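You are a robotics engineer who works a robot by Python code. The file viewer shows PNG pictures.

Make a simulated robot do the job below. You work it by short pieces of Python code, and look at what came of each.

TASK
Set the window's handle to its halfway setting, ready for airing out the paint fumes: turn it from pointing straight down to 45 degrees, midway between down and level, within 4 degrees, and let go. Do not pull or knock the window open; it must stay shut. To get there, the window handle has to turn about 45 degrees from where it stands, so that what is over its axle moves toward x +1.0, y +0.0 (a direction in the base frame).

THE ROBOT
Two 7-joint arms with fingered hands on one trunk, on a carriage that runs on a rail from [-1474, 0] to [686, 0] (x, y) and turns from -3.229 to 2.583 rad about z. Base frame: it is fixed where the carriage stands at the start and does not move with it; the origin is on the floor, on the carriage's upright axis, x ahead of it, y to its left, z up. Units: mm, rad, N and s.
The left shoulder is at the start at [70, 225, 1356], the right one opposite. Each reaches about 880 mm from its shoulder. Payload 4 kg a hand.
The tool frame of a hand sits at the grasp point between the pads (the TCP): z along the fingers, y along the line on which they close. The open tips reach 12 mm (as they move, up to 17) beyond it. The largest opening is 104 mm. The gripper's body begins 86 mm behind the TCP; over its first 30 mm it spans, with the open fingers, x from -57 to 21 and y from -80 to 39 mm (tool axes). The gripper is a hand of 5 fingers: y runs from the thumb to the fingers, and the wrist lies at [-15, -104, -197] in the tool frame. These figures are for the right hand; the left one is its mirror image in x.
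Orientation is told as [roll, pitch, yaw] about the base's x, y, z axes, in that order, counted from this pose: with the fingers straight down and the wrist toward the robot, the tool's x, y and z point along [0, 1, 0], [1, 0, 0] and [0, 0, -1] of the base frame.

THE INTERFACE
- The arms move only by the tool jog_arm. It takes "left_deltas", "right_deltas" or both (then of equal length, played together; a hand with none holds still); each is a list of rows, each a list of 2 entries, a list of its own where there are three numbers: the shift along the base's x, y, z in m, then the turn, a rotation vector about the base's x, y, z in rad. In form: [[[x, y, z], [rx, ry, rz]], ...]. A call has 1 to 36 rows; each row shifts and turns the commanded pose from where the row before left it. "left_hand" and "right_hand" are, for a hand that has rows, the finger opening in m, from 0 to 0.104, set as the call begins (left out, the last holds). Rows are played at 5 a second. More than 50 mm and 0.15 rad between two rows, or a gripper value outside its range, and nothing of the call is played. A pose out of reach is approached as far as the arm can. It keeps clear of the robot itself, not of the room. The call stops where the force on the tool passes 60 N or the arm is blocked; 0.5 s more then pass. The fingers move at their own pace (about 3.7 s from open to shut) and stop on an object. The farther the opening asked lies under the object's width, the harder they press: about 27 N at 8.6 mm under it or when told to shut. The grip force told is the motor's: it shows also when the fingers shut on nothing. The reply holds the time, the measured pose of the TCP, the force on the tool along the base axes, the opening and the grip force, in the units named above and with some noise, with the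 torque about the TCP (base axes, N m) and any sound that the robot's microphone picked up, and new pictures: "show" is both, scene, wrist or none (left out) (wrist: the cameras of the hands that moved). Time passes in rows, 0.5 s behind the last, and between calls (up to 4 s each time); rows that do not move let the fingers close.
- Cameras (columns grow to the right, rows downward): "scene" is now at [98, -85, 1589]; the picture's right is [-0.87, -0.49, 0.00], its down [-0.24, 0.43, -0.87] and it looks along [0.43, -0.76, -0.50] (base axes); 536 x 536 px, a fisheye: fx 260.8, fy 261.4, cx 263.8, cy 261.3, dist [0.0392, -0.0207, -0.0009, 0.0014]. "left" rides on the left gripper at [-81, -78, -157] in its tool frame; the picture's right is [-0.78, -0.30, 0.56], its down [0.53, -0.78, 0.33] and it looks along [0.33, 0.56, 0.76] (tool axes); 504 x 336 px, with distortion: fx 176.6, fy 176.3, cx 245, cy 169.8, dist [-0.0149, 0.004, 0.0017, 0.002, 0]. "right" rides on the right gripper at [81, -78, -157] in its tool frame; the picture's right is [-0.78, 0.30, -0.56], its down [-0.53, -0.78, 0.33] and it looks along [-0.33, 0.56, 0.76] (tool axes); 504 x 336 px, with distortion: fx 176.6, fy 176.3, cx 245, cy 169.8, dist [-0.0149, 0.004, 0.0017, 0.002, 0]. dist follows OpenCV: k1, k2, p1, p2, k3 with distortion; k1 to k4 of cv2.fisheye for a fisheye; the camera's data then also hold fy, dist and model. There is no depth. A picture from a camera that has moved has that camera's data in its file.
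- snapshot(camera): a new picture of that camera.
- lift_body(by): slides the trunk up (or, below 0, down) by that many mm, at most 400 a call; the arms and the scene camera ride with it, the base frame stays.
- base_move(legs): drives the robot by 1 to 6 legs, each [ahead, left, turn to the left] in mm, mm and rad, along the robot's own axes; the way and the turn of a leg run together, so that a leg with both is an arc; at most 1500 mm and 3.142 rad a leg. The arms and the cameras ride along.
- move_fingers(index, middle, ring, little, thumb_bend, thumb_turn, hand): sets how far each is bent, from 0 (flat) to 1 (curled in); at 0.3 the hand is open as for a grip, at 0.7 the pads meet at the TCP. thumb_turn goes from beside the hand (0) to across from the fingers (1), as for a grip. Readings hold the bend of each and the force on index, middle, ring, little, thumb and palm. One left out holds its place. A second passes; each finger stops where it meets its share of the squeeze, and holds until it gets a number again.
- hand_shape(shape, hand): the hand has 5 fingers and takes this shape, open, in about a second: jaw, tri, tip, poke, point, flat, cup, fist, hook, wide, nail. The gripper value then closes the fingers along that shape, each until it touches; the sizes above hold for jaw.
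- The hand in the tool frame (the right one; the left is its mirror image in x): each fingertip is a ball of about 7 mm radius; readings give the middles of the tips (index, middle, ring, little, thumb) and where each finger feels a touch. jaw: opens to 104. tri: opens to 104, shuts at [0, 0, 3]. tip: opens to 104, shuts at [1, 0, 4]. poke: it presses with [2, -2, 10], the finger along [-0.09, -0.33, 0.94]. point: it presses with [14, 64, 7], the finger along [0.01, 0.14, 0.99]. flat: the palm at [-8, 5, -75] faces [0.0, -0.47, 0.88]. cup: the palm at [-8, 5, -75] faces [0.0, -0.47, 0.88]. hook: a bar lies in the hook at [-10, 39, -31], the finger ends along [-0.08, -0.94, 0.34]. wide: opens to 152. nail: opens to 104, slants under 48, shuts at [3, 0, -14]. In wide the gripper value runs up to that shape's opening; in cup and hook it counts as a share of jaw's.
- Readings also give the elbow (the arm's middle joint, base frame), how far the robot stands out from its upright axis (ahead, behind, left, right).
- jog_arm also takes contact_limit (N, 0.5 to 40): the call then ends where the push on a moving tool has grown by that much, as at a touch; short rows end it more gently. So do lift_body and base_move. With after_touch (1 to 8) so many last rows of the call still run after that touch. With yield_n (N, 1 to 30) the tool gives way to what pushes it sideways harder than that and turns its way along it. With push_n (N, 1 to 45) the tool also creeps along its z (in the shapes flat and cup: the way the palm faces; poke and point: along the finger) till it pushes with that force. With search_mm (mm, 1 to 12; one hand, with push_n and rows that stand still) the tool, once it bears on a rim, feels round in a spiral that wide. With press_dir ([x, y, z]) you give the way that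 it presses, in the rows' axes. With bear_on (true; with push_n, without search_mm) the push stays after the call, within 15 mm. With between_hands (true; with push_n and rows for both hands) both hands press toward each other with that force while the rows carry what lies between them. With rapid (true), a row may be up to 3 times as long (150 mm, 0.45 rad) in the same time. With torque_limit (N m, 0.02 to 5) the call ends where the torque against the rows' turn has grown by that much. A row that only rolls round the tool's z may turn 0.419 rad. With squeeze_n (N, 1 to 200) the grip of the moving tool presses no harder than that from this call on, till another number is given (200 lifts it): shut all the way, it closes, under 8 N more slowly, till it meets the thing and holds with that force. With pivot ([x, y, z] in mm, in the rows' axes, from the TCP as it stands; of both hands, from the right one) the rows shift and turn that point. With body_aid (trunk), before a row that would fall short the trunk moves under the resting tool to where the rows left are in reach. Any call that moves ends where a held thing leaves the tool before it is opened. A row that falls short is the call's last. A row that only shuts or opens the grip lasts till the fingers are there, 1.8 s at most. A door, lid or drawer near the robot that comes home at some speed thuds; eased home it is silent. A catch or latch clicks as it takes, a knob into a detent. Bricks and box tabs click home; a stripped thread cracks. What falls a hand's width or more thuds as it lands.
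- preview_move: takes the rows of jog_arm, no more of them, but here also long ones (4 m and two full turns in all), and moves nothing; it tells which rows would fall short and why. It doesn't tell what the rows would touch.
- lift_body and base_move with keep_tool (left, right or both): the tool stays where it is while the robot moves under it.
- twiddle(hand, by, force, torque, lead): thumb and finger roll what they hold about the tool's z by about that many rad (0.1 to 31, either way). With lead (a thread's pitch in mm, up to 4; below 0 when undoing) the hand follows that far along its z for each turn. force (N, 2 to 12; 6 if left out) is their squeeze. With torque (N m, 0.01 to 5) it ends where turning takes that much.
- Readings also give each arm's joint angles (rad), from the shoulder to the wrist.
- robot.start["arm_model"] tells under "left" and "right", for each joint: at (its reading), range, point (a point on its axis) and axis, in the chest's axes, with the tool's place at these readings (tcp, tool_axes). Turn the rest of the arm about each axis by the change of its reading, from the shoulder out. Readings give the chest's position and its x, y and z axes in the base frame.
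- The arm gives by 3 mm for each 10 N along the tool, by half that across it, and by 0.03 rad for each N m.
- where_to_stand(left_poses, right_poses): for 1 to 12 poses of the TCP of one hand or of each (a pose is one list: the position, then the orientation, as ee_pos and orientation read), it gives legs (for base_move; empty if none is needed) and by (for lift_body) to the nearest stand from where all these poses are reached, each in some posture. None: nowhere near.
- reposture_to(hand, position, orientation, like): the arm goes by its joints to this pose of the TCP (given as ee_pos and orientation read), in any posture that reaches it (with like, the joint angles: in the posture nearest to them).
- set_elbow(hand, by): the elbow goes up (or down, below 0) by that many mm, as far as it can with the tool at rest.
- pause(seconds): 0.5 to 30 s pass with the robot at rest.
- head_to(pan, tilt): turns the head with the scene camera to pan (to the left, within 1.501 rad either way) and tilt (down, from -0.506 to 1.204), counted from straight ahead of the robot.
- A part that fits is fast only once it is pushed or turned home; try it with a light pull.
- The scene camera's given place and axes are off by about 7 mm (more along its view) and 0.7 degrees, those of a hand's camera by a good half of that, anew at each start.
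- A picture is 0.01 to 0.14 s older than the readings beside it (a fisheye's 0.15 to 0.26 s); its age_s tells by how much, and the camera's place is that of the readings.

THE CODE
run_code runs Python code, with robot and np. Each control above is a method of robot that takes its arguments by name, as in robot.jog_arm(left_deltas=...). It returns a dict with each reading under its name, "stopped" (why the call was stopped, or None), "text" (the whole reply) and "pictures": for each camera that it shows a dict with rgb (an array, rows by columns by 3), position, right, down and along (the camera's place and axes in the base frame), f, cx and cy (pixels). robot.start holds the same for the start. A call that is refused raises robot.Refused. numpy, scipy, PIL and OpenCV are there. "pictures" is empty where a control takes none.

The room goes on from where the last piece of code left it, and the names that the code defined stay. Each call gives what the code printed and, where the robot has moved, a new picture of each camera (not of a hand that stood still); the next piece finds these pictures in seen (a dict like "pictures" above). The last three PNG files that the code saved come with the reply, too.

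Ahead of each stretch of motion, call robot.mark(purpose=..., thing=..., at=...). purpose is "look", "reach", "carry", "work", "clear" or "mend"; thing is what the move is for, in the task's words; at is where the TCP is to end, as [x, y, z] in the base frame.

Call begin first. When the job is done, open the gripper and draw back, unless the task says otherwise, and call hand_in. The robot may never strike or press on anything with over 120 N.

Request:
begin()

```text
The code runs in /workdir/runs/start0.
t: 0.0
left_ee_pos: [553.5, 8.0, 1477.5]
left_orientation: [0.0, 0.0, -0.001]
left_contact_force: [-0.8, -0.4, -0.1]
left_ft_torque: [0.03, 0.01, 0.01]
left_gripper_width: 103.4
left_finger_force: 0.1
left_shape: jaw
left_bend: [0.3, 0.3, 0.3, 0.3, 0.3, 0.97]
left_finger forces: [0.1, 0.0, 0.1, 0.0, 0.0, 0.0]
left_fingertips: [[-6.5, 58.3, 3.8], [10.8, 58.6, 4.3], [28.2, 59.9, 0.5], [42.8, 56.1, -19.6], [-0.4, -59.4, 2.0]]
left_joint angles: [1.885, 0.166, -0.979, 1.381, 1.108, -1.998, 1.014]
left_elbow: [388.5, 266.2, 1470.6]
right_ee_pos: [289.4, -346.3, 981.7]
right_orientation: [0.0, 0.002, 0.0]
right_contact_force: [0.5, 0.4, -0.1]
right_ft_torque: [-0.01, 0.02, -0.02]
right_gripper_width: 103.8
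right_finger_force: 0.0
right_shape: jaw
right_bend: [0.3, 0.3, 0.3, 0.3, 0.3, 0.97]
right_finger forces: [0.1, 0.0, 0.1, 0.0, 0.1, 0.0]
right_fingertips: [[5.9, 58.2, 4.1], [-11.6, 58.8, 4.8], [-28.2, 58.1, -0.5], [-42.4, 57.0, -19.0], [0.2, -60.0, 2.0]]
right_joint angles: [-0.808, 0.487, 0.456, 2.484, 0.576, -1.105, 0.148]
right_elbow: [-133.9, -390.4, 1139.4]
trunk travel left (down, up): [-851.0, 89.0]
robot x, y, heading: [-2.0, 0.8, -0.001]
stands out: [906.0, 1694.0, 342.0, 466.0]
chest position: [0.8, 0.4, 1356.4]
chest axes: [[1.0, 0.0, 0.0], [0.0, 1.0, 0.0], [0.0, 0.0, 1.0]]
head pan, tilt: [-1.056, 0.52]
at 0 s; pictures: scene, right, left
```

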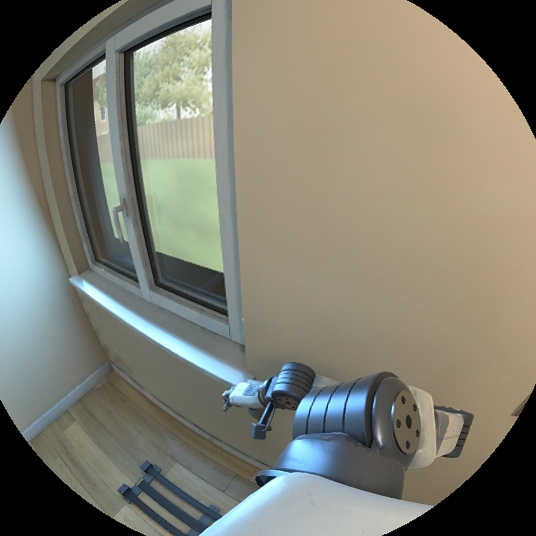

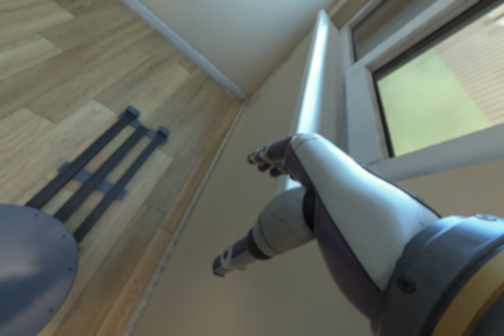

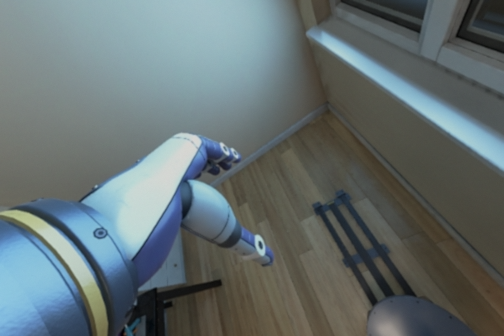

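```python
import numpy as np, cv2
from PIL import Image
s=robot.start
print(s.keys())
for k,v in s['pictures'].items():
    print(k,{a:(b if a!='rgb' else b.shape) for a,b in v.items()})
print(s['arm_model'])
im=s['pictures']['scene']['rgb']
Image.fromarray(im[150:300,60:210]).resize((900,900),Image.BICUBIC).save('a.png')
```

```text
dict_keys(['stopped', 'text', 't', 'left_ee_pos', 'left_orientation', 'left_contact_force', 'left_ft_torque', 'left_gripper_width', 'left_finger_force', 'left_shape', 'left_bend', 'left_finger forces', 'left_fingertips', 'left_joint angles', 'left_elbow', 'right_ee_pos', 'right_orientation', 'right_contact_force', 'right_ft_torque', 'right_gripper_width', 'right_finger_force', 'right_shape', 'right_bend', 'right_finger forces', 'right_fingertips', 'right_joint angles', 'right_elbow', 'trunk travel left (down, up)', 'robot x, y, heading', 'stands out', 'chest position', 'chest axes', 'head pan, tilt', 'pictures', 'arm_model'])
scene {'position': array([  98.,  -85., 1589.]), 'right': array([-0.8707, -0.4919,  0.    ]), 'down': array([-0.2445,  0.4329, -0.8677]), 'along': array([ 0.4268, -0.7555, -0.4972]), 'f': 260.8, 'cx': 263.8, 'cy': 261.3, 'fy': 261.4, 'dist': array([ 0.0392, -0.0207, -0.0009,  0.0014]), 'model': 'fisheye', 'age_s': 0.2, 'rgb': (536, 536, 3)}
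right {'position': array([ 211.2, -265.8, 1139. ]), 'right': array([ 0.2975, -0.7765,  0.5554]), 'down': array([-0.7757, -0.5357, -0.3334]), 'along': array([ 0.5564, -0.3317, -0.7618]), 'f': 176.6, 'cx': 245.0, 'cy': 169.8, 'fy': 176.3, 'dist': array([-0.0149,  0.004 ,  0.0017,  0.002 ,  0.    ]), 'model': 'radial', 'age_s': 0.025, 'rgb': (336, 504, 3)}
left {'position': array([ 476. ,  -73. , 1633.1]), 'right': array([-0.2958, -0.7765, -0.5565]), 'down': array([-0.7777,  0.534 , -0.3317]), 'along': array([ 0.5547,  0.3347, -0.7618]), 'f': 176.6, 'cx': 245.0, 'cy': 169.8, 'fy': 176.3, 'dist': array([-0.0149,  0.004 ,  0.0017,  0.002 ,  0.    ]), 'model': 'radial', 'age_s': 0.031, 'rgb': (336, 504, 3)}
{'left': {'at': [1.88565, 0.16528, -0.97843, 1.38108, 1.10916, -1.9984, 1.01473], 'range': [[-1.15192, 2.96706], [-0.40143, 2.56563], [-2.56563, 2.56563], [0.03491, 2.51327], [-2.86234, 2.86234], [-2.00713, 2.00713], [-3.00197, 3.00197]], 'point': [[70.0, 155.0, 0.0], [70.0, 225.0, 0.0], [165.6, 241.8, 31.2], [388.0, 264.6, 115.3], [420.4, 191.8, 182.7], [449.7, 23.6, 317.7], [482.7, 23.6, 273.7]], 'axis': [[0.0, -1.0, 0.0], [-0.3097, 0.0, 0.9508], [-0.9379, -0.1645, -0.3054], [0.3442, -0.5507, -0.7604], [-0.1346, 0.7726, -0.6204], [-0.6786, -0.5281, -0.5105], [-0.6012, 0.0001, 0.7991]], 'slides': [False, False, False, False, False, False, False], 'tcp': [554.0, 8.6, 120.4], 'tool_axes': [[-0.0002, 1.0, -0.0004], [1.0, 0.0002, -0.0007], [-0.0007, -0.0004, -1.0]]}, 'right': {'at': [-0.80739, 0.48677, 0.45536, 2.48325, 0.57526, -1.10549, 0.14853], 'range': [[-1.15192, 2.96706], [-0.40143, 2.56563], [-2.56563, 2.56563], [0.03491, 2.51327], [-2.86234, 2.86234], [-2.00713, 2.00713], [-3.00197, 3.00197]], 'point': [[70.0, -155.0, 0.0], [70.0, -225.0, 0.0], [4.8, -272.7, -62.3], [-131.7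, -391.8, -217.9], [-27.4, -390.1, -215.6], [184.9, -361.4, -177.9], [218.0, -361.3, -221.8]], 'axis': [[0.0, -1.0, 0.0], [-0.6915, 0.0, 0.7224], [-0.6385, -0.4678, -0.6111], [-0.0005, -0.7938, 0.6082], [0.9759, 0.1323, 0.1735], [0.1183, -0.989, 0.0889], [0.6018, 0.0001, -0.7987]], 'slides': [False, False, False, False, False, False, False], 'tcp': [289.4, -346.3, -375.1], 'tool_axes': [[0.0, 1.0, 0.0001], [1.0, 0.0, -0.0001], [-0.0001, 0.0001, -1.0]]}}
at 0 s; pictures: a.png
```

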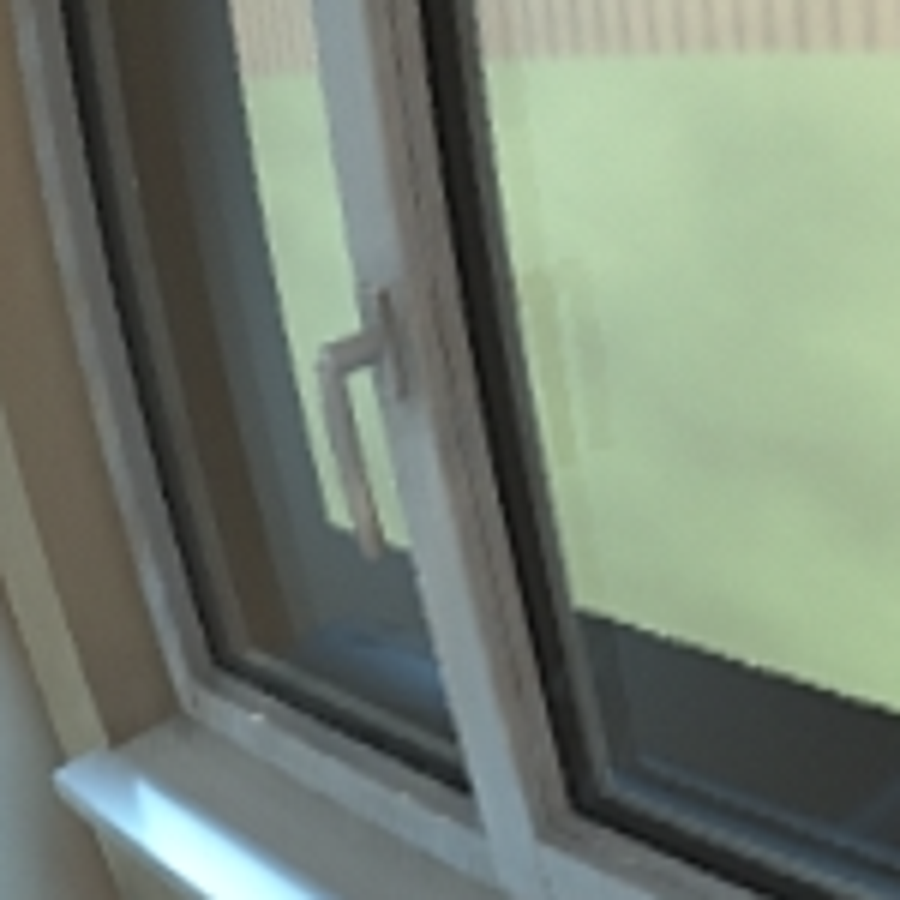

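```python
def KD(p):
    return np.array([[p['f'],0,p['cx']],[0,p['fy'],p['cy']],[0,0,1.]]),np.array(p['dist'],float)
def Rc(p): return np.stack([p['right'],p['down'],p['along']],1)
def ray(p,u,v):
    K,D=KD(p); pt=np.array([[[u,v]]],float)
    n=cv2.fisheye.undistortPoints(pt,K,D) if p['model']=='fisheye' else cv2.undistortPoints(pt,K,D)
    d=Rc(p)@np.array([n[0,0,0],n[0,0,1],1.]); return np.array(p['position'],float),d/np.linalg.norm(d)
def proj(p,X):
    X=np.atleast_2d(np.array(X,float)); K,D=KD(p)
    c=(X-p['position'])@Rc(p)
    if p['model']=='fisheye':
        r=np.hypot(c[:,0],c[:,1]); th=np.arctan2(r,c[:,2])
        td=th*(1+D[0]*th**2+D[1]*th**4+D[2]*th**6+D[3]*th**8)
        return np.stack([K[0,0]*td*c[:,0]/r+K[0,2],K[1,1]*td*c[:,1]/r+K[1,2]],1)
    return cv2.projectPoints(c,np.zeros(3),np.zeros(3),K,D)[0][:,0]
def tri(rays):
    A=np.zeros((3,3));b=np.zeros(3)
    for o,d in rays:
        M=np.eye(3)-np.outer(d,d);A+=M;b+=M@o
    X=np.linalg.solve(A,b)
    return X,[float(np.linalg.norm(np.cross(X-o,d))) for o,d in rays]
def onplane(r,ax,val):
    o,d=r; return o+d*(val-o[ax])/d[ax]
def crop(p,u0,v0,u1,v1,name,sc=6,pts=None):
    im=cv2.resize(p['rgb'][v0:v1,u0:u1],None,fx=sc,fy=sc,interpolation=cv2.INTER_CUBIC)
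    if pts is not None:
        for (u,v) in pts: cv2.circle(im,(int((u-u0+.5)*sc),int((v-v0+.5)*sc)),3,(255,0,0),-1)
    Image.fromarray(im).save(name)
np.set_printoptions(precision=3,suppress=True)
P0=s['pictures']
S,L,R_=P0['scene'],P0['left'],P0['right']
print('sill far corner',tri([ray(S,69.5,279),ray(L,279,35),ray(R_,322,11)]))
print('floor corner',tri([ray(S,110,365),ray(L,327,106),ray(R_,247,98)]))
for uv in [(122,207),(115,209),(122,242)]:
    print(ray(S,*uv))
crop(L,252,0,504,168,'l.png',4)
crop(R_,252,0,504,200,'r.png',4)
crop(S,40,220,280,400,'s.png',4)
```

```text
sill far corner (array([1700.122, -414.228,  894.696]), [70.55214148419762, 94.3678869154107, 50.00481437215008])
floor corner (array([1648.866, -447.413,  103.938]), [33.46950472284449, 12.950029333745318, 24.32661049335438])
(array([  98.,  -85., 1589.]), array([ 0.848, -0.468, -0.248]))
(array([  98.,  -85., 1589.]), array([ 0.861, -0.444, -0.249]))
(array([  98.,  -85., 1589.]), array([ 0.828, -0.425, -0.365]))
at 0 s; pictures: l.png, r.png, s.png
```

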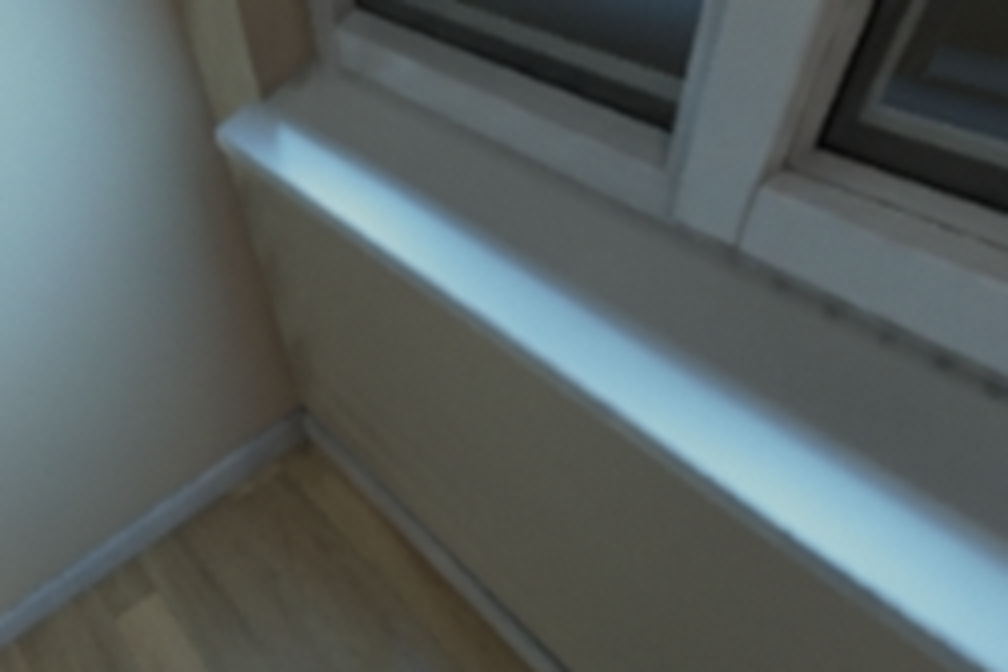

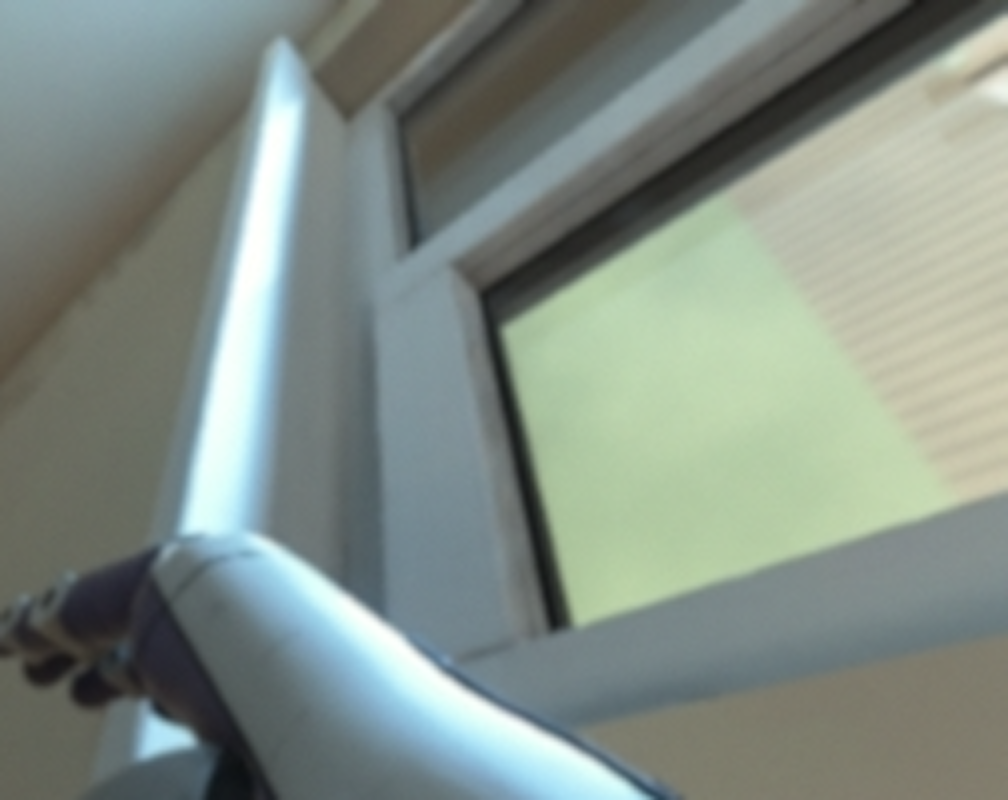

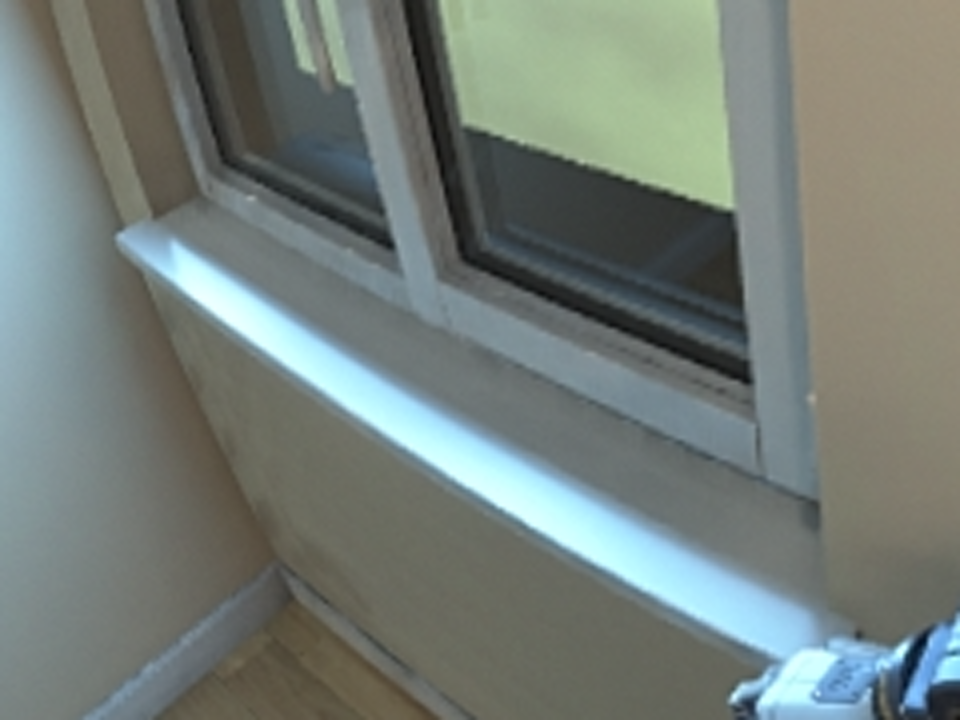

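```python
def c2(u0,v0,sc,x,y): return (u0+x/sc-.5,v0+y/sc-.5)
fl=lambda x,y:ray(L,*c2(252,0,4,x,y)); fr=lambda x,y:ray(R_,*c2(252,0,4,x,y)); fs=lambda x,y:ray(S,*c2(40,220,4,x,y))
print('sill far corner',tri([fs(117,236),fl(218,130),fr(281,38)]))
print('glass corner',tri([fs(462,260),fl(818,148),fr(480,293)]))
print('sash joint top',tri([fs(440,282),fl(762,185),fr(450,265)]))
print('sash joint bottom',tri([fs(447,328),fl(738,245),fr(385,303)]))
print('near joint',tri([fs(757,420),fr(520,640)]))
print('skirting',tri([fs(277,563),fl(303,410)]))
for y in (-520,-560,-600,-640):
    print(y,onplane(ray(S,123,207),1,y),onplane(ray(S,115,209),1,y+45),onplane(ray(S,122,242),1,y+45))
```

```text
sill far corner (array([1527.673, -422.819,  934.872]), [23.42214273065348, 13.74153065532935, 10.834577862442446])
glass corner (array([ 870.483, -580.76 , 1035.894]), [15.650145553048981, 7.793018298793198, 11.696532068946365])
sash joint top (array([ 872.061, -548.545, 1030.713]), [17.503789387310675, 9.460715496195254, 11.276510058417685])
sash joint bottom (array([ 866.99 , -539.372,  984.628]), [19.63371891391345, 10.467405228487214, 12.06803997626757])
near joint (array([ 465.649, -532.931, 1045.065]), [5.572480515551674, 5.572480515551526])
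skirting (array([1818.243, -498.008,  -44.311]), [14.977774061997359, 14.977774061997264])
-520 [ 880.415 -520.    1358.681] [ 854.385 -475.    1369.891] [ 858.621 -475.    1253.683]
-560 [ 952.361 -560.    1337.503] [ 931.963 -515.    1347.418] [ 936.633 -515.    1219.291]
-600 [1024.308 -600.    1316.324] [1009.541 -555.    1324.945] [1014.645 -555.    1184.9  ]
-640 [1096.254 -640.    1295.145] [1087.119 -595.    1302.472] [1092.658 -595.    1150.508]
at 0 s; pictures: none, as the robot has not moved
```

```python
def linex(rays):
    A=[];b=[]
    for o,d in rays:
        n=np.array([-d[2],d[1]]);n/=np.linalg.norm(n);A.append(n);b.append(n@o[1:])
    A=np.array(A);b=np.array(b);x=np.linalg.lstsq(A,b,rcond=None)[0];return x,A@x-b
print('sill edge',linex([fs(400,452),fs(600,570),fs(740,648),fl(500,335),fl(800,540),fl(950,650),fr(205,400),fr(182,520),fr(135,740)]))
print('wall base scene',[onplane(ray(S,*uv),2,0) for uv in [(113,371),(140,395),(200,445),(250,482)]])
print('wall base left',[onplane(ray(L,*uv),2,0) for uv in [(328,111),(390,175),(500,290)]])
print('reveal edge',onplane(fs(828,610),2,960),tri([fs(815,400),fr(600,725)]))
from scipy.spatial.transform import Rotation as Rot
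R0=np.array([[0,1,0],[1,0,0],[0,0,-1.]]).T
def Rtool(o): return Rot.from_euler('xyz',o).as_matrix()@R0
def ori(R): return Rot.from_matrix(R@R0.T).as_euler('xyz')
Rg=Rtool([-np.pi/2,0,0]);print(Rg)
Re=Rot.from_rotvec([0,np.pi/4,0]).as_matrix()@Rg
poses=[[910,-400,1280,*ori(Rg)],[910,-495,1280,*ori(Rg)],[860,-495,1300,*ori(Re)],[860,-400,1300,*ori(Re)]]
print(robot.where_to_stand(left_poses=[[float(x) for x in p] for p in poses])['text'])
print(robot.where_to_stand(right_poses=[[float(x) for x in p] for p in poses])['text'])
crop(S,0,268,536,536,'s.png',2)
```

```text
sill edge (array([-387.846,  993.625]), array([-12.526,  -6.138,  -5.629,   7.172,  10.292,   8.226,  -0.774,
        -0.065,  -0.597]))
wall base scene [array([1641.327, -428.516,   -0.   ]), array([1291.839, -426.653,   -0.   ]), array([ 711.199, -396.003,    0.   ]), array([ 338.294, -357.058,    0.   ])]
wall base left [array([1685.813, -449.095,    0.   ]), array([ 859.678, -457.774,    0.   ]), array([ 109.949, -459.344,    0.   ])]
reveal edge [ 366.559 -459.033  960.   ] (array([ 432.725, -560.985, 1057.653]), [4.108701189970443, 4.1087011899705255])
[[ 0.  1.  0.]
 [ 0.  0. -1.]
 [-1.  0. -0.]]
legs: [[375.2, -0.1, 0.0], [0.0, 0.0, -0.524]]
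by: 0.0
legs: [[225.2, 0.0, 0.0]]
by: 0.0
at 0 s; pictures: scene, s.png
```

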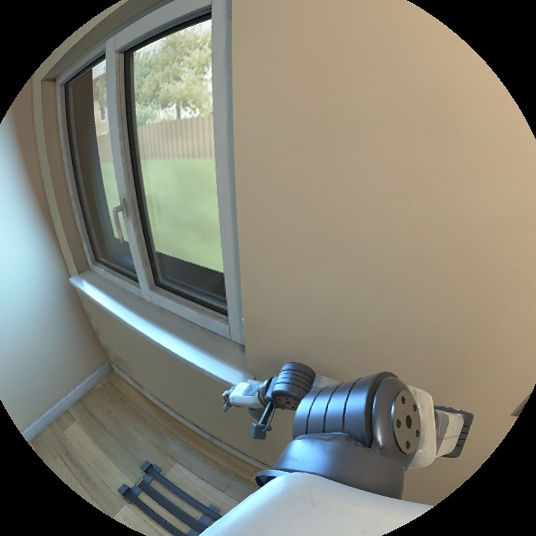

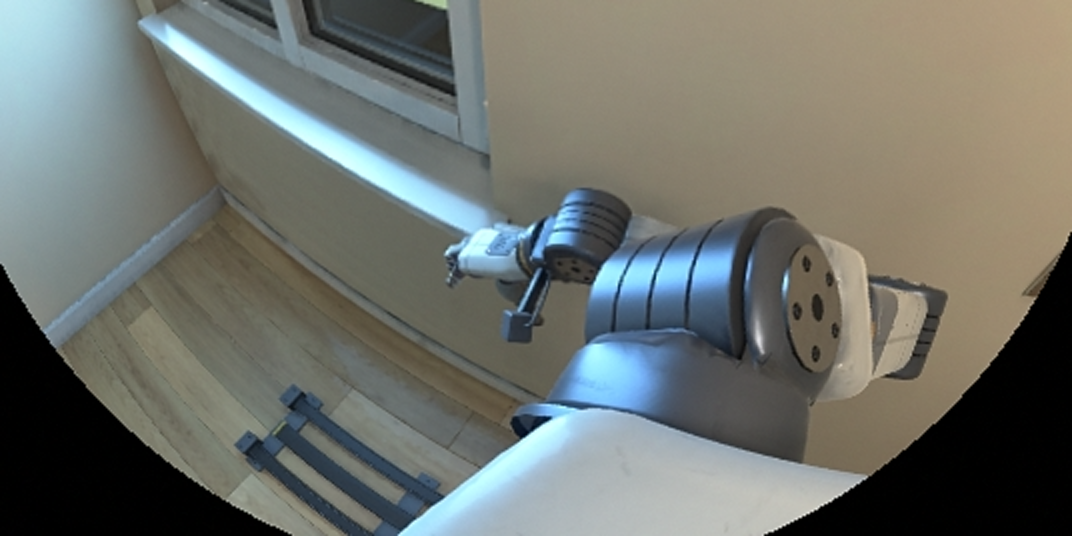

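```python
AM=s['arm_model']['right']
def fk(q,AM=AM):
    R=np.eye(3);t=np.zeros(3);pts=[];axs=[]
    for i in range(7):
        p=R@np.array(AM['point'][i])+t;a=R@np.array(AM['axis'][i]);a/=np.linalg.norm(a)
        pts.append(p);axs.append(a)
        Q=Rot.from_rotvec(a*(q[i]-AM['at'][i])).as_matrix()
        R=Q@R;t=Q@(t-p)+p
    return R@np.array(AM['tcp'])+t,R@np.array(AM['tool_axes']).T,np.array(pts),np.array(axs)
def ik(q,p,R):
    q=np.array(q,float);rg=np.array(AM['range'])
    for _ in range(30):
        x,Rx,pts,axs=fk(q)
        e=np.r_[(p-x)/1000,Rot.from_matrix(R@Rx.T).as_rotvec()]
        J=np.vstack([np.cross(axs,x-pts).T/1000,axs.T])
        q=np.clip(q+J.T@np.linalg.solve(J@J.T+1e-4*np.eye(6),e),rg[:,0],rg[:,1])
    return q,np.linalg.norm(e)
def rows_from(path):
    return [[((b[0]-a[0])/1000).tolist(),Rot.from_matrix(b[1]@a[1].T).as_rotvec().tolist()] for a,b in zip(path[:-1],path[1:])]
sm=lambda t:(lambda u:u*u*(3-2*u))(np.clip(t,0,1))
p0=np.array(s['right_ee_pos']);p1=np.array([590,-320,1265.]);pc=np.array([400,-230,1120.])
N=24
path=[]
for t in np.linspace(0,1,N+1):
    u=sm(t);path.append(((1-u)**2*p0+2*u*(1-u)*pc+u*u*p1,Rtool([-np.pi/2*sm((t-.25)/.75),0,0])))
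ch=np.array(s['chest position']);q=np.array(s['right_joint angles'])
for p,R in path[::2]:
    q,e=ik(q,p-ch,R);print(p,q,fk(q)[2][3]+ch,round(e,4))
rows=rows_from(path)
pv=robot.preview_move(right_deltas=rows);print(pv)
```

```text
[ 289.4 -346.3  981.7] [-0.811  0.486  0.459  2.485  0.578 -1.104  0.147] [-131.814 -391.337 1139.301] 0.0
[ 293.783 -341.803  987.145] [-0.786  0.494  0.447  2.498  0.567 -1.136  0.168] [-125.368 -393.457 1135.061] 0.0
[ 306.221 -330.202 1002.226] [-0.71   0.52   0.411  2.513  0.545 -1.227  0.223] [-104.895 -400.575 1123.7  ] 0.019
[ 325.901 -314.993 1025.082] [-0.574  0.569  0.348  2.513  0.529 -1.364  0.305] [ -67.049 -413.447 1108.771] 0.054
[ 352.085 -299.863 1053.861] [-0.35   0.64   0.202  2.513  0.469 -1.561  0.406] [  -3.382 -430.941 1095.812] 0.0793
[ 383.841 -287.996 1086.693] [-0.004  0.703 -0.081  2.513  0.353 -1.821  0.479] [  89.822 -443.153 1095.903] 0.0634
[ 419.85  -281.575 1121.675] [ 0.415  0.767 -0.47   2.492  0.28  -2.007  0.546] [ 188.392 -454.023 1133.86 ] 0.0319
[ 458.295 -281.482 1156.862] [ 0.949  0.841 -1.011  2.362  0.37  -2.007  0.694] [ 271.556 -466.53  1225.423] 0.1392
[ 496.818 -287.2   1190.265] [ 1.518  0.79  -1.628  2.207  0.554 -2.007  0.845] [ 323.884 -452.033 1341.819] 0.1046
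[ 532.563 -296.912 1219.851] [ 1.848  0.63  -2.038  2.06   0.667 -2.007  0.881] [ 347.682 -410.427 1425.653] 0.024
[ 562.288 -307.799 1243.555] [ 1.93   0.522 -2.199  1.942  0.64  -2.007  0.795] [ 358.433 -380.13  1451.63 ] 0.0036
[ 582.554 -316.538 1259.297] [ 1.946  0.471 -2.277  1.862  0.582 -2.004  0.711] [ 364.002 -365.174 1457.708] 0.0
[ 590. -320. 1265.] [ 1.95   0.453 -2.307  1.833  0.56  -1.999  0.681] [ 365.837 -359.967 1459.456] 0.0
{'stopped': None, 'text': 'right hand would fall short: row 4, 5, 6, 7, 8, 9, 10, 11, 12, 13, 14, 15, 16 (row 4: joint 4 at its end (1 is at the shoulder); short by 11.0 mm and 0.0 rad; another posture of the arm reaches the last pose; with body_aid the robot looks for a place from which the rows are in reach)\nright fingertips at the last pose, as now bent (base frame): [[648.0, -323.0, 1258.0], [649.0, -324.0, 1275.0], [649.0, -320.0, 1292.0], [647.0, -301.0, 1307.0], [531.0, -322.0, 1264.0]]', 'right hand would fall short': 'row 4, 5, 6, 7, 8, 9, 10, 11, 12, 13, 14, 15, 16 (row 4: joint 4 at its end (1 is at the shoulder); short by 11.0 mm and 0.0 rad; another posture of the arm reaches the last pose; with body_aid the robot looks for a place from which the rows are in reach)', 'right fingertips at the last pose, as now bent (base frame)': [[648.0, -323.0, 1258.0], [649.0, -324.0, 1275.0], [649.0, -320.0, 1292.0], [647.0, -301.0, 1307.0], [531.0, -322.0, 1264.0]], 'pictures': {}}
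at 0 s; pictures: scene
```

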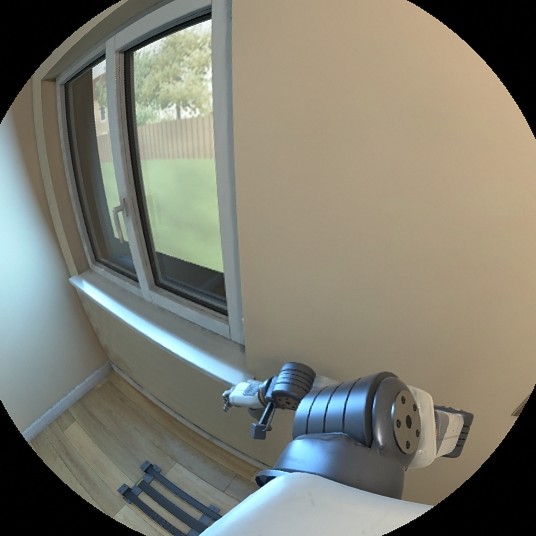

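```python
from scipy.optimize import least_squares
AL=s['arm_model']['left']
def sols(p,R,A,n=40,seed=0):
    rg=np.array(A['range']);rng=np.random.default_rng(seed);out=[]
    def f(q):
        x,Rx,_,_=fk(q,A);return np.r_[(p-x)/300,Rot.from_matrix(R@Rx.T).as_rotvec()]
    def J(q):
        x,Rx,pts,axs=fk(q,A);return -np.vstack([np.cross(axs,x-pts).T/300,axs.T])
    for _ in range(n):
        r=least_squares(f,rng.uniform(rg[:,0],rg[:,1]),jac=J,bounds=(rg[:,0],rg[:,1]),max_nfev=40)
        if r.cost<1e-7: out.append(r.x)
    return out
for bx in (230,300):
  for nm,p,R in [('pre',[910,-400,1265],Rg),('grasp',[910,-495,1265],Rg),('end',[850,-495,1290],Re),('out',[850,-400,1290],Re)]:
    c=np.array([bx,0,1356.])
    ss=sols(np.array(p)-c,R,AM,25)
    ss.sort(key=lambda q:fk(q)[2][3][2])
    print(bx,nm,len(ss))
    for q in ss[:3]: print('   ',q,fk(q)[2][3]+c)
```

```text
230 pre 5
    [ 0.703  0.015 -0.083  1.493 -1.151 -1.135 -0.698] [ 535.114 -228.31  1109.634]
    [ 0.725  0.148 -0.239  1.494 -1.03  -1.262 -0.628] [ 538.027 -270.445 1116.701]
    [ 0.72  -0.24   0.212  1.493 -1.378 -0.878 -0.795] [ 533.146 -148.379 1119.869]
230 grasp 10
    [ 0.706  0.117  0.081  1.471 -1.027 -0.974 -0.77 ] [ 534.148 -266.38  1112.181]
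    [ 0.944 -0.392  0.798  1.471  1.707  0.407  2.065] [ 567.137 -108.275 1179.935]
    [ 0.953 -0.4    0.815  1.471 -1.443 -0.395 -1.082] [ 567.872 -105.884 1182.674]
230 end 12
    [ 0.887 -0.103  0.329  1.583 -1.014 -1.357 -1.834] [ 574.551 -196.547 1156.506]
    [ 0.907 -0.156  0.391  1.582  2.079  1.304  1.277] [ 576.862 -179.759 1162.904]
    [ 0.974 -0.285  0.558  1.583 -1.183 -1.167 -1.935] [ 581.966 -139.715 1185.099]
230 out 6
    [ 0.849 -0.227  0.171  1.605 -1.146 -1.467 -1.722] [ 562.214 -151.826 1151.366]
    [ 0.858 -0.272  0.22   1.605  1.953  1.422  1.4  ] [ 561.454 -137.964 1155.87 ]
    [ 0.896 -0.392  0.362  1.604 -1.301 -1.296 -1.785] [ 559.167 -101.496 1172.794]
300 pre 6
    [ 0.573 -0.37   0.264  1.797 -1.326 -0.807 -1.002] [ 559.17  -106.89  1098.609]
    [ 0.643  0.4   -0.449  1.797 -0.841 -1.543 -0.594] [ 574.121 -349.467 1113.453]
    [ 0.834  0.635 -0.792  1.797 -0.597 -1.744 -0.366] [ 588.522 -415.055 1176.794]
300 grasp 10
    [ 0.57  -0.051  0.264  1.774 -1.    -0.89  -1.038] [ 569.552 -212.792 1080.291]
    [ 0.653 -0.263  0.477  1.774  2.082  0.682  1.929] [ 585.043 -145.317 1104.221]
    [ 0.685 -0.318  0.541  1.774 -1.068 -0.624 -1.266] [ 589.614 -128.331 1114.318]
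300 end 8
    [ 0.846 -0.307  0.504  1.873  2.054  1.26   1.049] [ 626.414 -131.361 1152.36 ]
    [ 0.742  0.587 -0.268  1.874 -0.355 -1.919 -1.387] [ 577.553 -408.891 1158.282]
    [ 1.297  1.039 -1.166  1.874 -2.827  1.932  2.411] [ 553.389 -508.679 1312.605]
300 out 5
    [ 0.721  0.12  -0.162  1.896 -0.85  -1.871 -1.65 ] [ 607.88  -262.382 1115.165]
    [ 0.719 -0.275  0.151  1.896 -1.159 -1.516 -1.875] [ 600.81  -135.484 1122.121]
    [ 0.738 -0.369  0.231  1.896  1.919  1.422  1.229] [ 598.838 -106.75  1133.209]
at 0 s; pictures: none, as the robot has not moved
```

```python
def iknear(p,R,qref,w=np.ones(7)):
    rg=np.array(AM['range'])
    def f(q):
        x,Rx,_,_=fk(q);return np.r_[(p-x)/3,100*Rot.from_matrix(R@Rx.T).as_rotvec(),w*(q-qref)*.3]
    return least_squares(f,qref,bounds=(rg[:,0],rg[:,1])).x
q0=np.array(s['right_joint angles'])
pready=np.array([660,-370,1265.])
q1=iknear(pready-ch,Rg,np.array([.7,.1,-.1,1.5,-1.1,-1.2,-.7]),np.array([1,5,1,1,1,1,1]));print(q1)
box=np.array([[x,y,z] for x in(-58,24) for y in(-68,74) for z in(-129,11)])
for t in np.linspace(0,1,13):
    x,Rx,pts,_=fk(q0+(q1-q0)*t);B=box@Rx.T+x+ch
    print(round(t,2),(x+ch).round(),ori(Rx),'elbow',(pts[3]+ch).round(),'wrist',(pts[5]+ch).round(),'box ymin',B[B[:,1].argmin()].round(),'zmin',B[:,2].min().round())
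path=[]
for t in np.linspace(0,1,25):
    x,Rx,_,_=fk(q0+(q1-q0)*sm(t));path.append((x+ch,Rx))
q=q0.copy()
for p,R in path[::2]:
    q,e=ik(q,p-ch,R);print(q,(fk(q)[2][3]+ch).round(),round(e,4))
print(robot.preview_move(right_deltas=rows_from(path))['text'])
```

```text
[ 0.678  0.088 -0.249  1.579 -1.087 -1.304 -0.667]
0.0 [ 290. -346.  982.] [-0.    -0.001  0.001] elbow [-131. -391. 1139.] wrist [ 186. -361. 1179.] box ymin [ 222. -404.  971.] zmin 971.0
0.08 [ 321. -370.  969.] [-0.117 -0.033 -0.001] elbow [-106. -381. 1111.] wrist [ 210. -362. 1164.] box ymin [ 395. -429.  968.] zmin 954.0
0.17 [ 352. -390.  961.] [-0.232 -0.053  0.003] elbow [ -77. -369. 1086.] wrist [ 237. -360. 1151.] box ymin [ 284. -449.  960.] zmin 941.0
0.25 [ 384. -405.  957.] [-0.348 -0.063  0.013] elbow [ -44. -358. 1065.] wrist [ 267. -354. 1141.] box ymin [ 317. -465.  963.] zmin 935.0
0.33 [ 418. -417.  959.] [-0.464 -0.063  0.026] elbow [  -8. -347. 1048.] wrist [ 300. -345. 1135.] box ymin [ 351. -475.  971.] zmin 935.0
0.42 [ 453. -424.  968.] [-0.583 -0.057  0.042] elbow [  30. -335. 1037.] wrist [ 335. -333. 1135.] box ymin [ 386. -481.  987.] zmin 942.0
0.5 [ 489. -427.  984.] [-0.706 -0.046  0.057] elbow [  69. -323. 1030.] wrist [ 371. -317. 1139.] box ymin [ 423. -482. 1010.] zmin 957.0
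0.58 [ 525. -427. 1009.] [-0.834 -0.031  0.07 ] elbow [ 110. -311. 1029.] wrist [ 407. -299. 1149.] box ymin [ 460. -479. 1042.] zmin 981.0
0.67 [ 560. -423. 1042.] [-0.969 -0.015  0.077] elbow [ 151. -299. 1034.] wrist [ 443. -278. 1165.] box ymin [ 495. -470. 1083.] zmin 1015.0
0.75 [ 593. -415. 1085.] [-1.11   0.     0.076] elbow [ 191. -287. 1044.] wrist [ 476. -254. 1186.] box ymin [ 528. -456. 1132.] zmin 1058.0
0.83 [ 622. -404. 1137.] [-1.258  0.01   0.064] elbow [ 229. -274. 1059.] wrist [ 507. -229. 1213.] box ymin [ 556. -437. 1189.] zmin 1110.0
0.92 [ 645. -389. 1197.] [-1.412  0.011  0.039] elbow [ 265. -262. 1079.] wrist [ 533. -201. 1244.] box ymin [ 578. -412. 1254.] zmin 1171.0
1.0 [ 660. -370. 1265.] [-1.571 -0.     0.   ] elbow [ 299. -250. 1104.] wrist [ 555. -173. 1280.] box ymin [ 592. -381. 1241.] zmin 1241.0
[-0.808  0.487  0.456  2.484  0.576 -1.105  0.148] [-131. -391. 1139.] 0.0
[-0.785  0.491  0.439  2.466  0.541 -1.102  0.145] [-125. -392. 1134.] 0.0
[-0.719  0.502  0.391  2.417  0.445 -1.098  0.139] [-109. -395. 1123.] 0.0
[-0.612  0.519  0.313  2.343  0.305 -1.104  0.131] [ -81. -398. 1106.] 0.0
[-0.465  0.539  0.204  2.249  0.138 -1.133  0.12 ] [ -42. -403. 1089.] 0.0
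[-0.281  0.557  0.068  2.143 -0.032 -1.19   0.094] [  10. -405. 1074.] 0.0
[-0.068  0.563 -0.085  2.031 -0.19  -1.27   0.041] [  71. -405. 1067.] 0.0
[ 0.156  0.547 -0.237  1.919 -0.335 -1.358 -0.046] [ 135. -397. 1070.] 0.0
[ 0.368  0.513 -0.373  1.813 -0.468 -1.439 -0.154] [ 196. -385. 1083.] 0.0
[ 0.553  0.47  -0.484  1.72  -0.587 -1.505 -0.266] [ 247. -370. 1104.] 0.0
[ 0.697  0.43  -0.568  1.646 -0.686 -1.552 -0.363] [ 285. -357. 1127.] 0.0
[ 0.791  0.402 -0.621  1.597 -0.752 -1.58  -0.431] [ 308. -347. 1145.] 0.0
[ 0.825  0.391 -0.64   1.579 -0.777 -1.59  -0.455] [ 316. -343. 1152.] 0.0
every row is in reach
right fingertips at the last pose, as now bent (base frame): [[717.0, -374.0, 1259.0], [718.0, -375.0, 1276.0], [718.0, -371.0, 1293.0], [716.0, -352.0, 1308.0], [600.0, -372.0, 1264.0]]
at 0 s; pictures: scene
```

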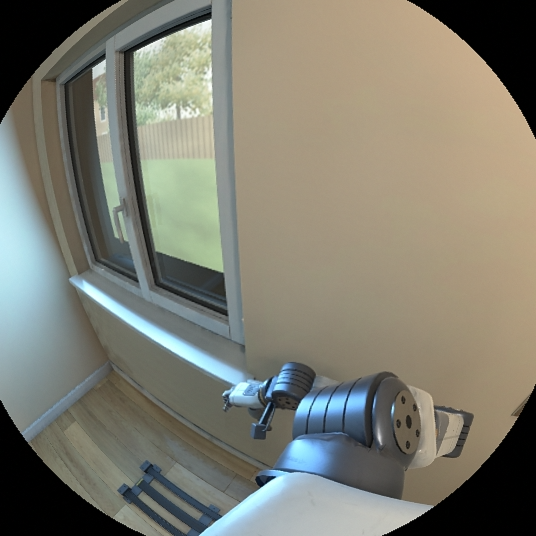

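```python
def bez(P,u):
    P=[np.array(p,float) for p in P]
    while len(P)>1: P=[a*(1-u)+b*u for a,b in zip(P[:-1],P[1:])]
    return P[0]
def mk(c1,c2_,o1,o2,N=24):
    return [(bez([p0,c1,c2_,pready],sm(t)),Rtool(bez([[0,0,0],o1,o2,[-np.pi/2,0,0]],sm(t)))) for t in np.linspace(0,1,N+1)]
def ik(q,p,R,it=4):
    q=np.array(q,float);rg=np.array(AM['range'])
    for _ in range(it):
        x,Rx,pts,axs=fk(q)
        e=np.r_[(p-x)/1000,Rot.from_matrix(R@Rx.T).as_rotvec()]
        J=np.vstack([np.cross(axs,x-pts).T/1000,axs.T])
        q=np.clip(q+J.T@np.linalg.solve(J@J.T+1e-4*np.eye(6),e),rg[:,0],rg[:,1])
    return q,np.linalg.norm(e)
def show(path,q=None,c=None,step=2):
    q=q0.copy() if q is None else np.array(q);c=ch if c is None else np.array(c)
    for i,(p,R) in enumerate(path):
        q,e=ik(q,p-c,R);B=box@R.T+p
        if i%step==0: print(p.round(),q.round(2),'el',(fk(q)[2][3]+c).round(),'ymin',B[:,1].min().round(),'zmin',B[:,2].min().round(),round(e,3))
for a in [([400,-270,950],[640,-260,1050],[-.3,-.1,.25],[-1.2,-.1,.2]),
          ([410,-260,980],[640,-280,1060],[-.25,-.3,.35],[-1.1,-.2,.3]),
          ([430,-290,980],[640,-300,1060],[-.3,-.2,.1],[-1.1,-.1,.1])]:
    print(a);path=mk(*a);show(path);print(robot.preview_move(right_deltas=rows_from(path))['text'].split('\n')[0])
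```

```text
([400, -270, 950], [640, -260, 1050], [-0.3, -0.1, 0.25], [-1.2, -0.1, 0.2])
[ 289. -346.  982.] [-0.81  0.49  0.46  2.48  0.58 -1.1   0.15] el [-132. -391. 1139.] ymin -404.0 zmin 971.0 0.0
[ 296. -342.  980.] [-0.78  0.49  0.42  2.48  0.54 -1.11  0.15] el [-125. -392. 1133.] ymin -401.0 zmin 968.0 0.0
[ 316. -330.  977.] [-0.69  0.5   0.31  2.47  0.42 -1.15  0.16] el [-103. -392. 1116.] ymin -392.0 zmin 963.0 0.0
[ 349. -316.  976.] [-0.53  0.5   0.14  2.45  0.23 -1.23  0.16] el [ -64. -390. 1091.] ymin -381.0 zmin 959.0 0.0
[ 395. -301.  983.] [-0.32  0.48 -0.06  2.39  0.01 -1.33  0.14] el [  -7. -380. 1064.] ymin -368.0 zmin 961.0 0.0
[ 451. -291. 1001.] [-0.09  0.44 -0.25  2.28 -0.22 -1.44  0.08] el [  61. -363. 1046.] ymin -357.0 zmin 975.0 0.0
[ 509. -288. 1031.] [ 0.13  0.39 -0.41  2.13 -0.42 -1.51 -0.  ] el [ 130. -345. 1043.] ymin -349.0 zmin 1001.0 0.0
[ 563. -294. 1072.] [ 0.33  0.35 -0.51  1.96 -0.58 -1.56 -0.09] el [ 192. -332. 1057.] ymin -345.0 zmin 1041.0 0.0
[ 606. -308. 1121.] [ 0.5   0.33 -0.58  1.8  -0.69 -1.58 -0.18] el [ 241. -325. 1079.] ymin -348.0 zmin 1091.0 0.0
[ 636. -327. 1173.] [ 0.64  0.34 -0.61  1.69 -0.76 -1.58 -0.27] el [ 277. -326. 1105.] ymin -355.0 zmin 1144.0 0.0
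[ 652. -348. 1219.] [ 0.74  0.36 -0.63  1.62 -0.78 -1.58 -0.37] el [ 299. -332. 1128.] ymin -367.0 zmin 1193.0 0.0
[ 659. -364. 1252.] [ 0.8   0.38 -0.63  1.59 -0.79 -1.58 -0.43] el [ 312. -338. 1144.] ymin -377.0 zmin 1228.0 0.0
[ 660. -370. 1265.] [ 0.82  0.38 -0.63  1.58 -0.79 -1.58 -0.46] el [ 315. -341. 1150.] ymin -381.0 zmin 1241.0 0.0
every row is in reach
([410, -260, 980], [640, -280, 1060], [-0.25, -0.3, 0.35], [-1.1, -0.2, 0.3])
[ 289. -346.  982.] [-0.81  0.49  0.46  2.48  0.58 -1.1   0.15] el [-132. -391. 1139.] ymin -404.0 zmin 971.0 0.0
[ 297. -341.  982.] [-0.79  0.49  0.43  2.48  0.55 -1.1   0.14] el [-127. -391. 1135.] ymin -401.0 zmin 969.0 0.0
[ 318. -329.  983.] [-0.72  0.49  0.34  2.48  0.45 -1.1   0.13] el [-110. -391. 1121.] ymin -392.0 zmin 966.0 0.0
[ 353. -313.  987.] [-0.59  0.49  0.2   2.46  0.3  -1.12  0.12] el [ -77. -389. 1098.] ymin -381.0 zmin 965.0 0.0
[ 400. -300.  998.] [-0.4   0.48  0.03  2.42  0.1  -1.18  0.09] el [ -28. -381. 1070.] ymin -371.0 zmin 970.0 0.0
[ 455. -292. 1017.] [-0.18  0.44 -0.14  2.34 -0.12 -1.27  0.04] el [  35. -366. 1049.] ymin -363.0 zmin 984.0 0.0
[ 512. -292. 1046.] [ 0.04  0.39 -0.29  2.21 -0.34 -1.35 -0.03] el [ 104. -348. 1041.] ymin -359.0 zmin 1010.0 0.0
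[ 565. -300. 1084.] [ 0.25  0.35 -0.4   2.05 -0.53 -1.41 -0.11] el [ 168. -333. 1049.] ymin -359.0 zmin 1048.0 0.0
[ 608. -315. 1130.] [ 0.43  0.32 -0.47  1.88 -0.67 -1.46 -0.2 ] el [ 223. -324. 1069.] ymin -361.0 zmin 1095.0 0.0
[ 636. -333. 1178.] [ 0.58  0.32 -0.52  1.74 -0.76 -1.5  -0.3 ] el [ 265. -322. 1094.] ymin -366.0 zmin 1146.0 0.0
[ 652. -351. 1221.] [ 0.69  0.33 -0.55  1.64 -0.81 -1.52 -0.39] el [ 292. -323. 1117.] ymin -373.0 zmin 1194.0 0.0
[ 659. -365. 1253.] [ 0.76  0.34 -0.56  1.59 -0.83 -1.54 -0.47] el [ 307. -327. 1134.] ymin -379.0 zmin 1228.0 0.0
[ 660. -370. 1265.] [ 0.79  0.34 -0.56  1.58 -0.84 -1.54 -0.5 ] el [ 312. -328. 1140.] ymin -381.0 zmin 1241.0 0.0
every row is in reach
([430, -290, 980], [640, -300, 1060], [-0.3, -0.2, 0.1], [-1.1, -0.1, 0.1])
[ 289. -346.  982.] [-0.81  0.49  0.46  2.48  0.58 -1.1   0.15] el [-132. -391. 1139.] ymin -404.0 zmin 971.0 0.0
[ 298. -343.  982.] [-0.78  0.49  0.42  2.48  0.53 -1.12  0.16] el [-124. -391. 1132.] ymin -402.0 zmin 969.0 0.0
[ 322. -335.  983.] [-0.68  0.49  0.32  2.48  0.41 -1.16  0.18] el [-100. -390. 1113.] ymin -395.0 zmin 967.0 0.0
[ 359. -325.  987.] [-0.51  0.49  0.17  2.45  0.22 -1.24  0.19] el [ -58. -387. 1086.] ymin -386.0 zmin 967.0 0.0
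[ 408. -316.  998.] [-0.29  0.47 -0.02  2.39  0.01 -1.35  0.18] el [   3. -379. 1061.] ymin -378.0 zmin 973.0 0.0
[ 464. -311. 1017.] [-0.05  0.44 -0.21  2.27 -0.21 -1.46  0.13] el [  74. -366. 1047.] ymin -371.0 zmin 988.0 0.0
[ 520. -311. 1046.] [ 0.18  0.4  -0.36  2.11 -0.39 -1.55  0.05] el [ 145. -352. 1049.] ymin -367.0 zmin 1014.0 0.0
[ 571. -317. 1084.] [ 0.38  0.37 -0.48  1.94 -0.54 -1.6  -0.04] el [ 205. -340. 1066.] ymin -365.0 zmin 1052.0 0.0
[ 611. -328. 1130.] [ 0.54  0.36 -0.56  1.78 -0.64 -1.61 -0.14] el [ 252. -335. 1090.] ymin -365.0 zmin 1099.0 0.0
[ 638. -342. 1178.] [ 0.67  0.37 -0.62  1.67 -0.71 -1.62 -0.24] el [ 284. -335. 1115.] ymin -369.0 zmin 1149.0 0.0
[ 653. -355. 1221.] [ 0.76  0.38 -0.65  1.61 -0.74 -1.61 -0.34] el [ 304. -340. 1137.] ymin -374.0 zmin 1195.0 0.0
[ 659. -366. 1253.] [ 0.82  0.4  -0.67  1.58 -0.75 -1.61 -0.41] el [ 314. -346. 1151.] ymin -379.0 zmin 1228.0 0.0
[ 660. -370. 1265.] [ 0.84  0.41 -0.67  1.58 -0.75 -1.61 -0.44] el [ 317. -348. 1156.] ymin -381.0 zmin 1241.0 0.0
every row is in reach
at 0 s; pictures: scene
```

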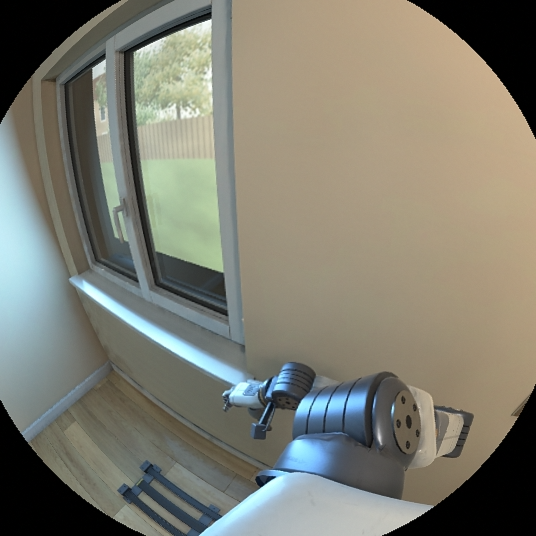

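```python
path=mk([410,-260,980],[640,-280,1060],[-.25,-.3,.35],[-1.1,-.2,.3])
rows=rows_from(path)
print(max(np.linalg.norm(r[0]) for r in rows),max(np.linalg.norm(r[1]) for r in rows))
robot.mark(purpose="reach",thing="window handle",at=pready.tolist())
r=robot.jog_arm(right_deltas=rows)
def rep(r): print('stopped:',r['stopped']);print('\n'.join(l for l in r['text'].split('\n') if not l.startswith('left')))
rep(r)
```

```text
0.03305928405529902 0.11750415197983431
stopped: None
t: 5.2
right_ee_pos: [659.9, -369.7, 1263.6]
right_orientation: [-1.565, -0.002, 0.002]
right_contact_force: [0.1, -1.0, -0.1]
right_ft_torque: [0.0, 0.0, -0.01]
right_gripper_width: 103.8
right_finger_force: 0.1
right_shape: jaw
right_bend: [0.3, 0.3, 0.3, 0.3, 0.3, 0.97]
right_finger forces: [0.0, 0.0, 0.1, 0.0, 0.1, 0.1]
right_fingertips: [[5.9, 58.2, 4.1], [-11.6, 58.8, 4.8], [-28.2, 58.1, -0.5], [-42.4, 57.0, -19.0], [0.2, -60.0, 2.0]]
right_joint angles: [0.785, 0.33, -0.55, 1.576, -0.845, -1.534, -0.503]
right_elbow: [312.3, -324.3, 1138.5]
right joints allow a turn about the tool's z of: [1.92, -2.094]
trunk travel left (down, up): [-851.0, 89.0]
robot x, y, heading: [-2.0, 0.8, -0.001]
stands out: [906.0, 1694.0, 342.0, 401.0]
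chest position: [0.9, 0.5, 1355.9]
chest axes: [[1.0, 0.0, -0.0001], [0.0, 1.0, -0.0001], [0.0001, 0.0001, 1.0]]
head pan, tilt: [-1.056, 0.52]
at 5 s; pictures: scene, right
```

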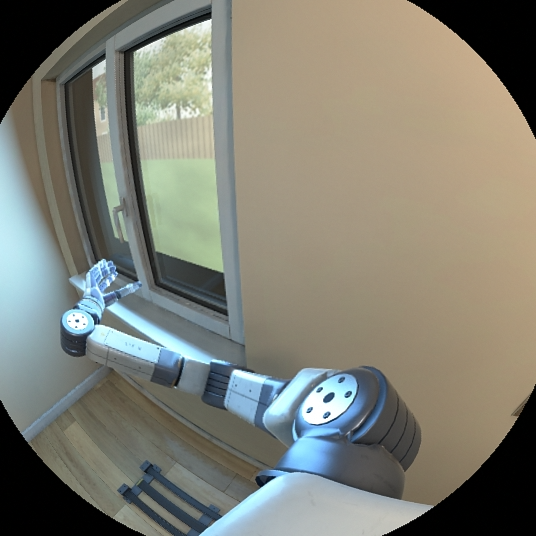

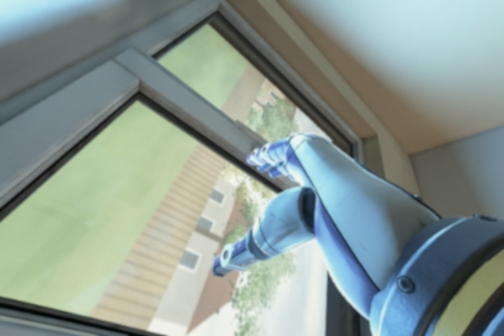

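```python
def snap(cam,n=4):
    ps=[robot.snapshot(camera=cam)['pictures'][cam] for _ in range(n)]
    p=dict(ps[-1]);p['rgb']=np.mean([x['rgb'] for x in ps],0).round().astype(np.uint8)
    for k in('position','right','down','along'):p[k]=np.mean([x[k] for x in ps],0)
    return p
S1=snap('scene');R1=snap('right')
crop(R1,200,90,300,190,'r.png',9)
crop(S1,90,185,160,255,'s.png',12)
print(R1['position'],proj(R1,[[910,-540,1350],[910,-495,1350],[910,-495,1235]]))
```

```text
[ 581.9 -212.1 1182.6] [[261.473 149.875]
 [272.389 142.465]
 [236.803 114.249]]
at 5 s; pictures: r.png, s.png
```

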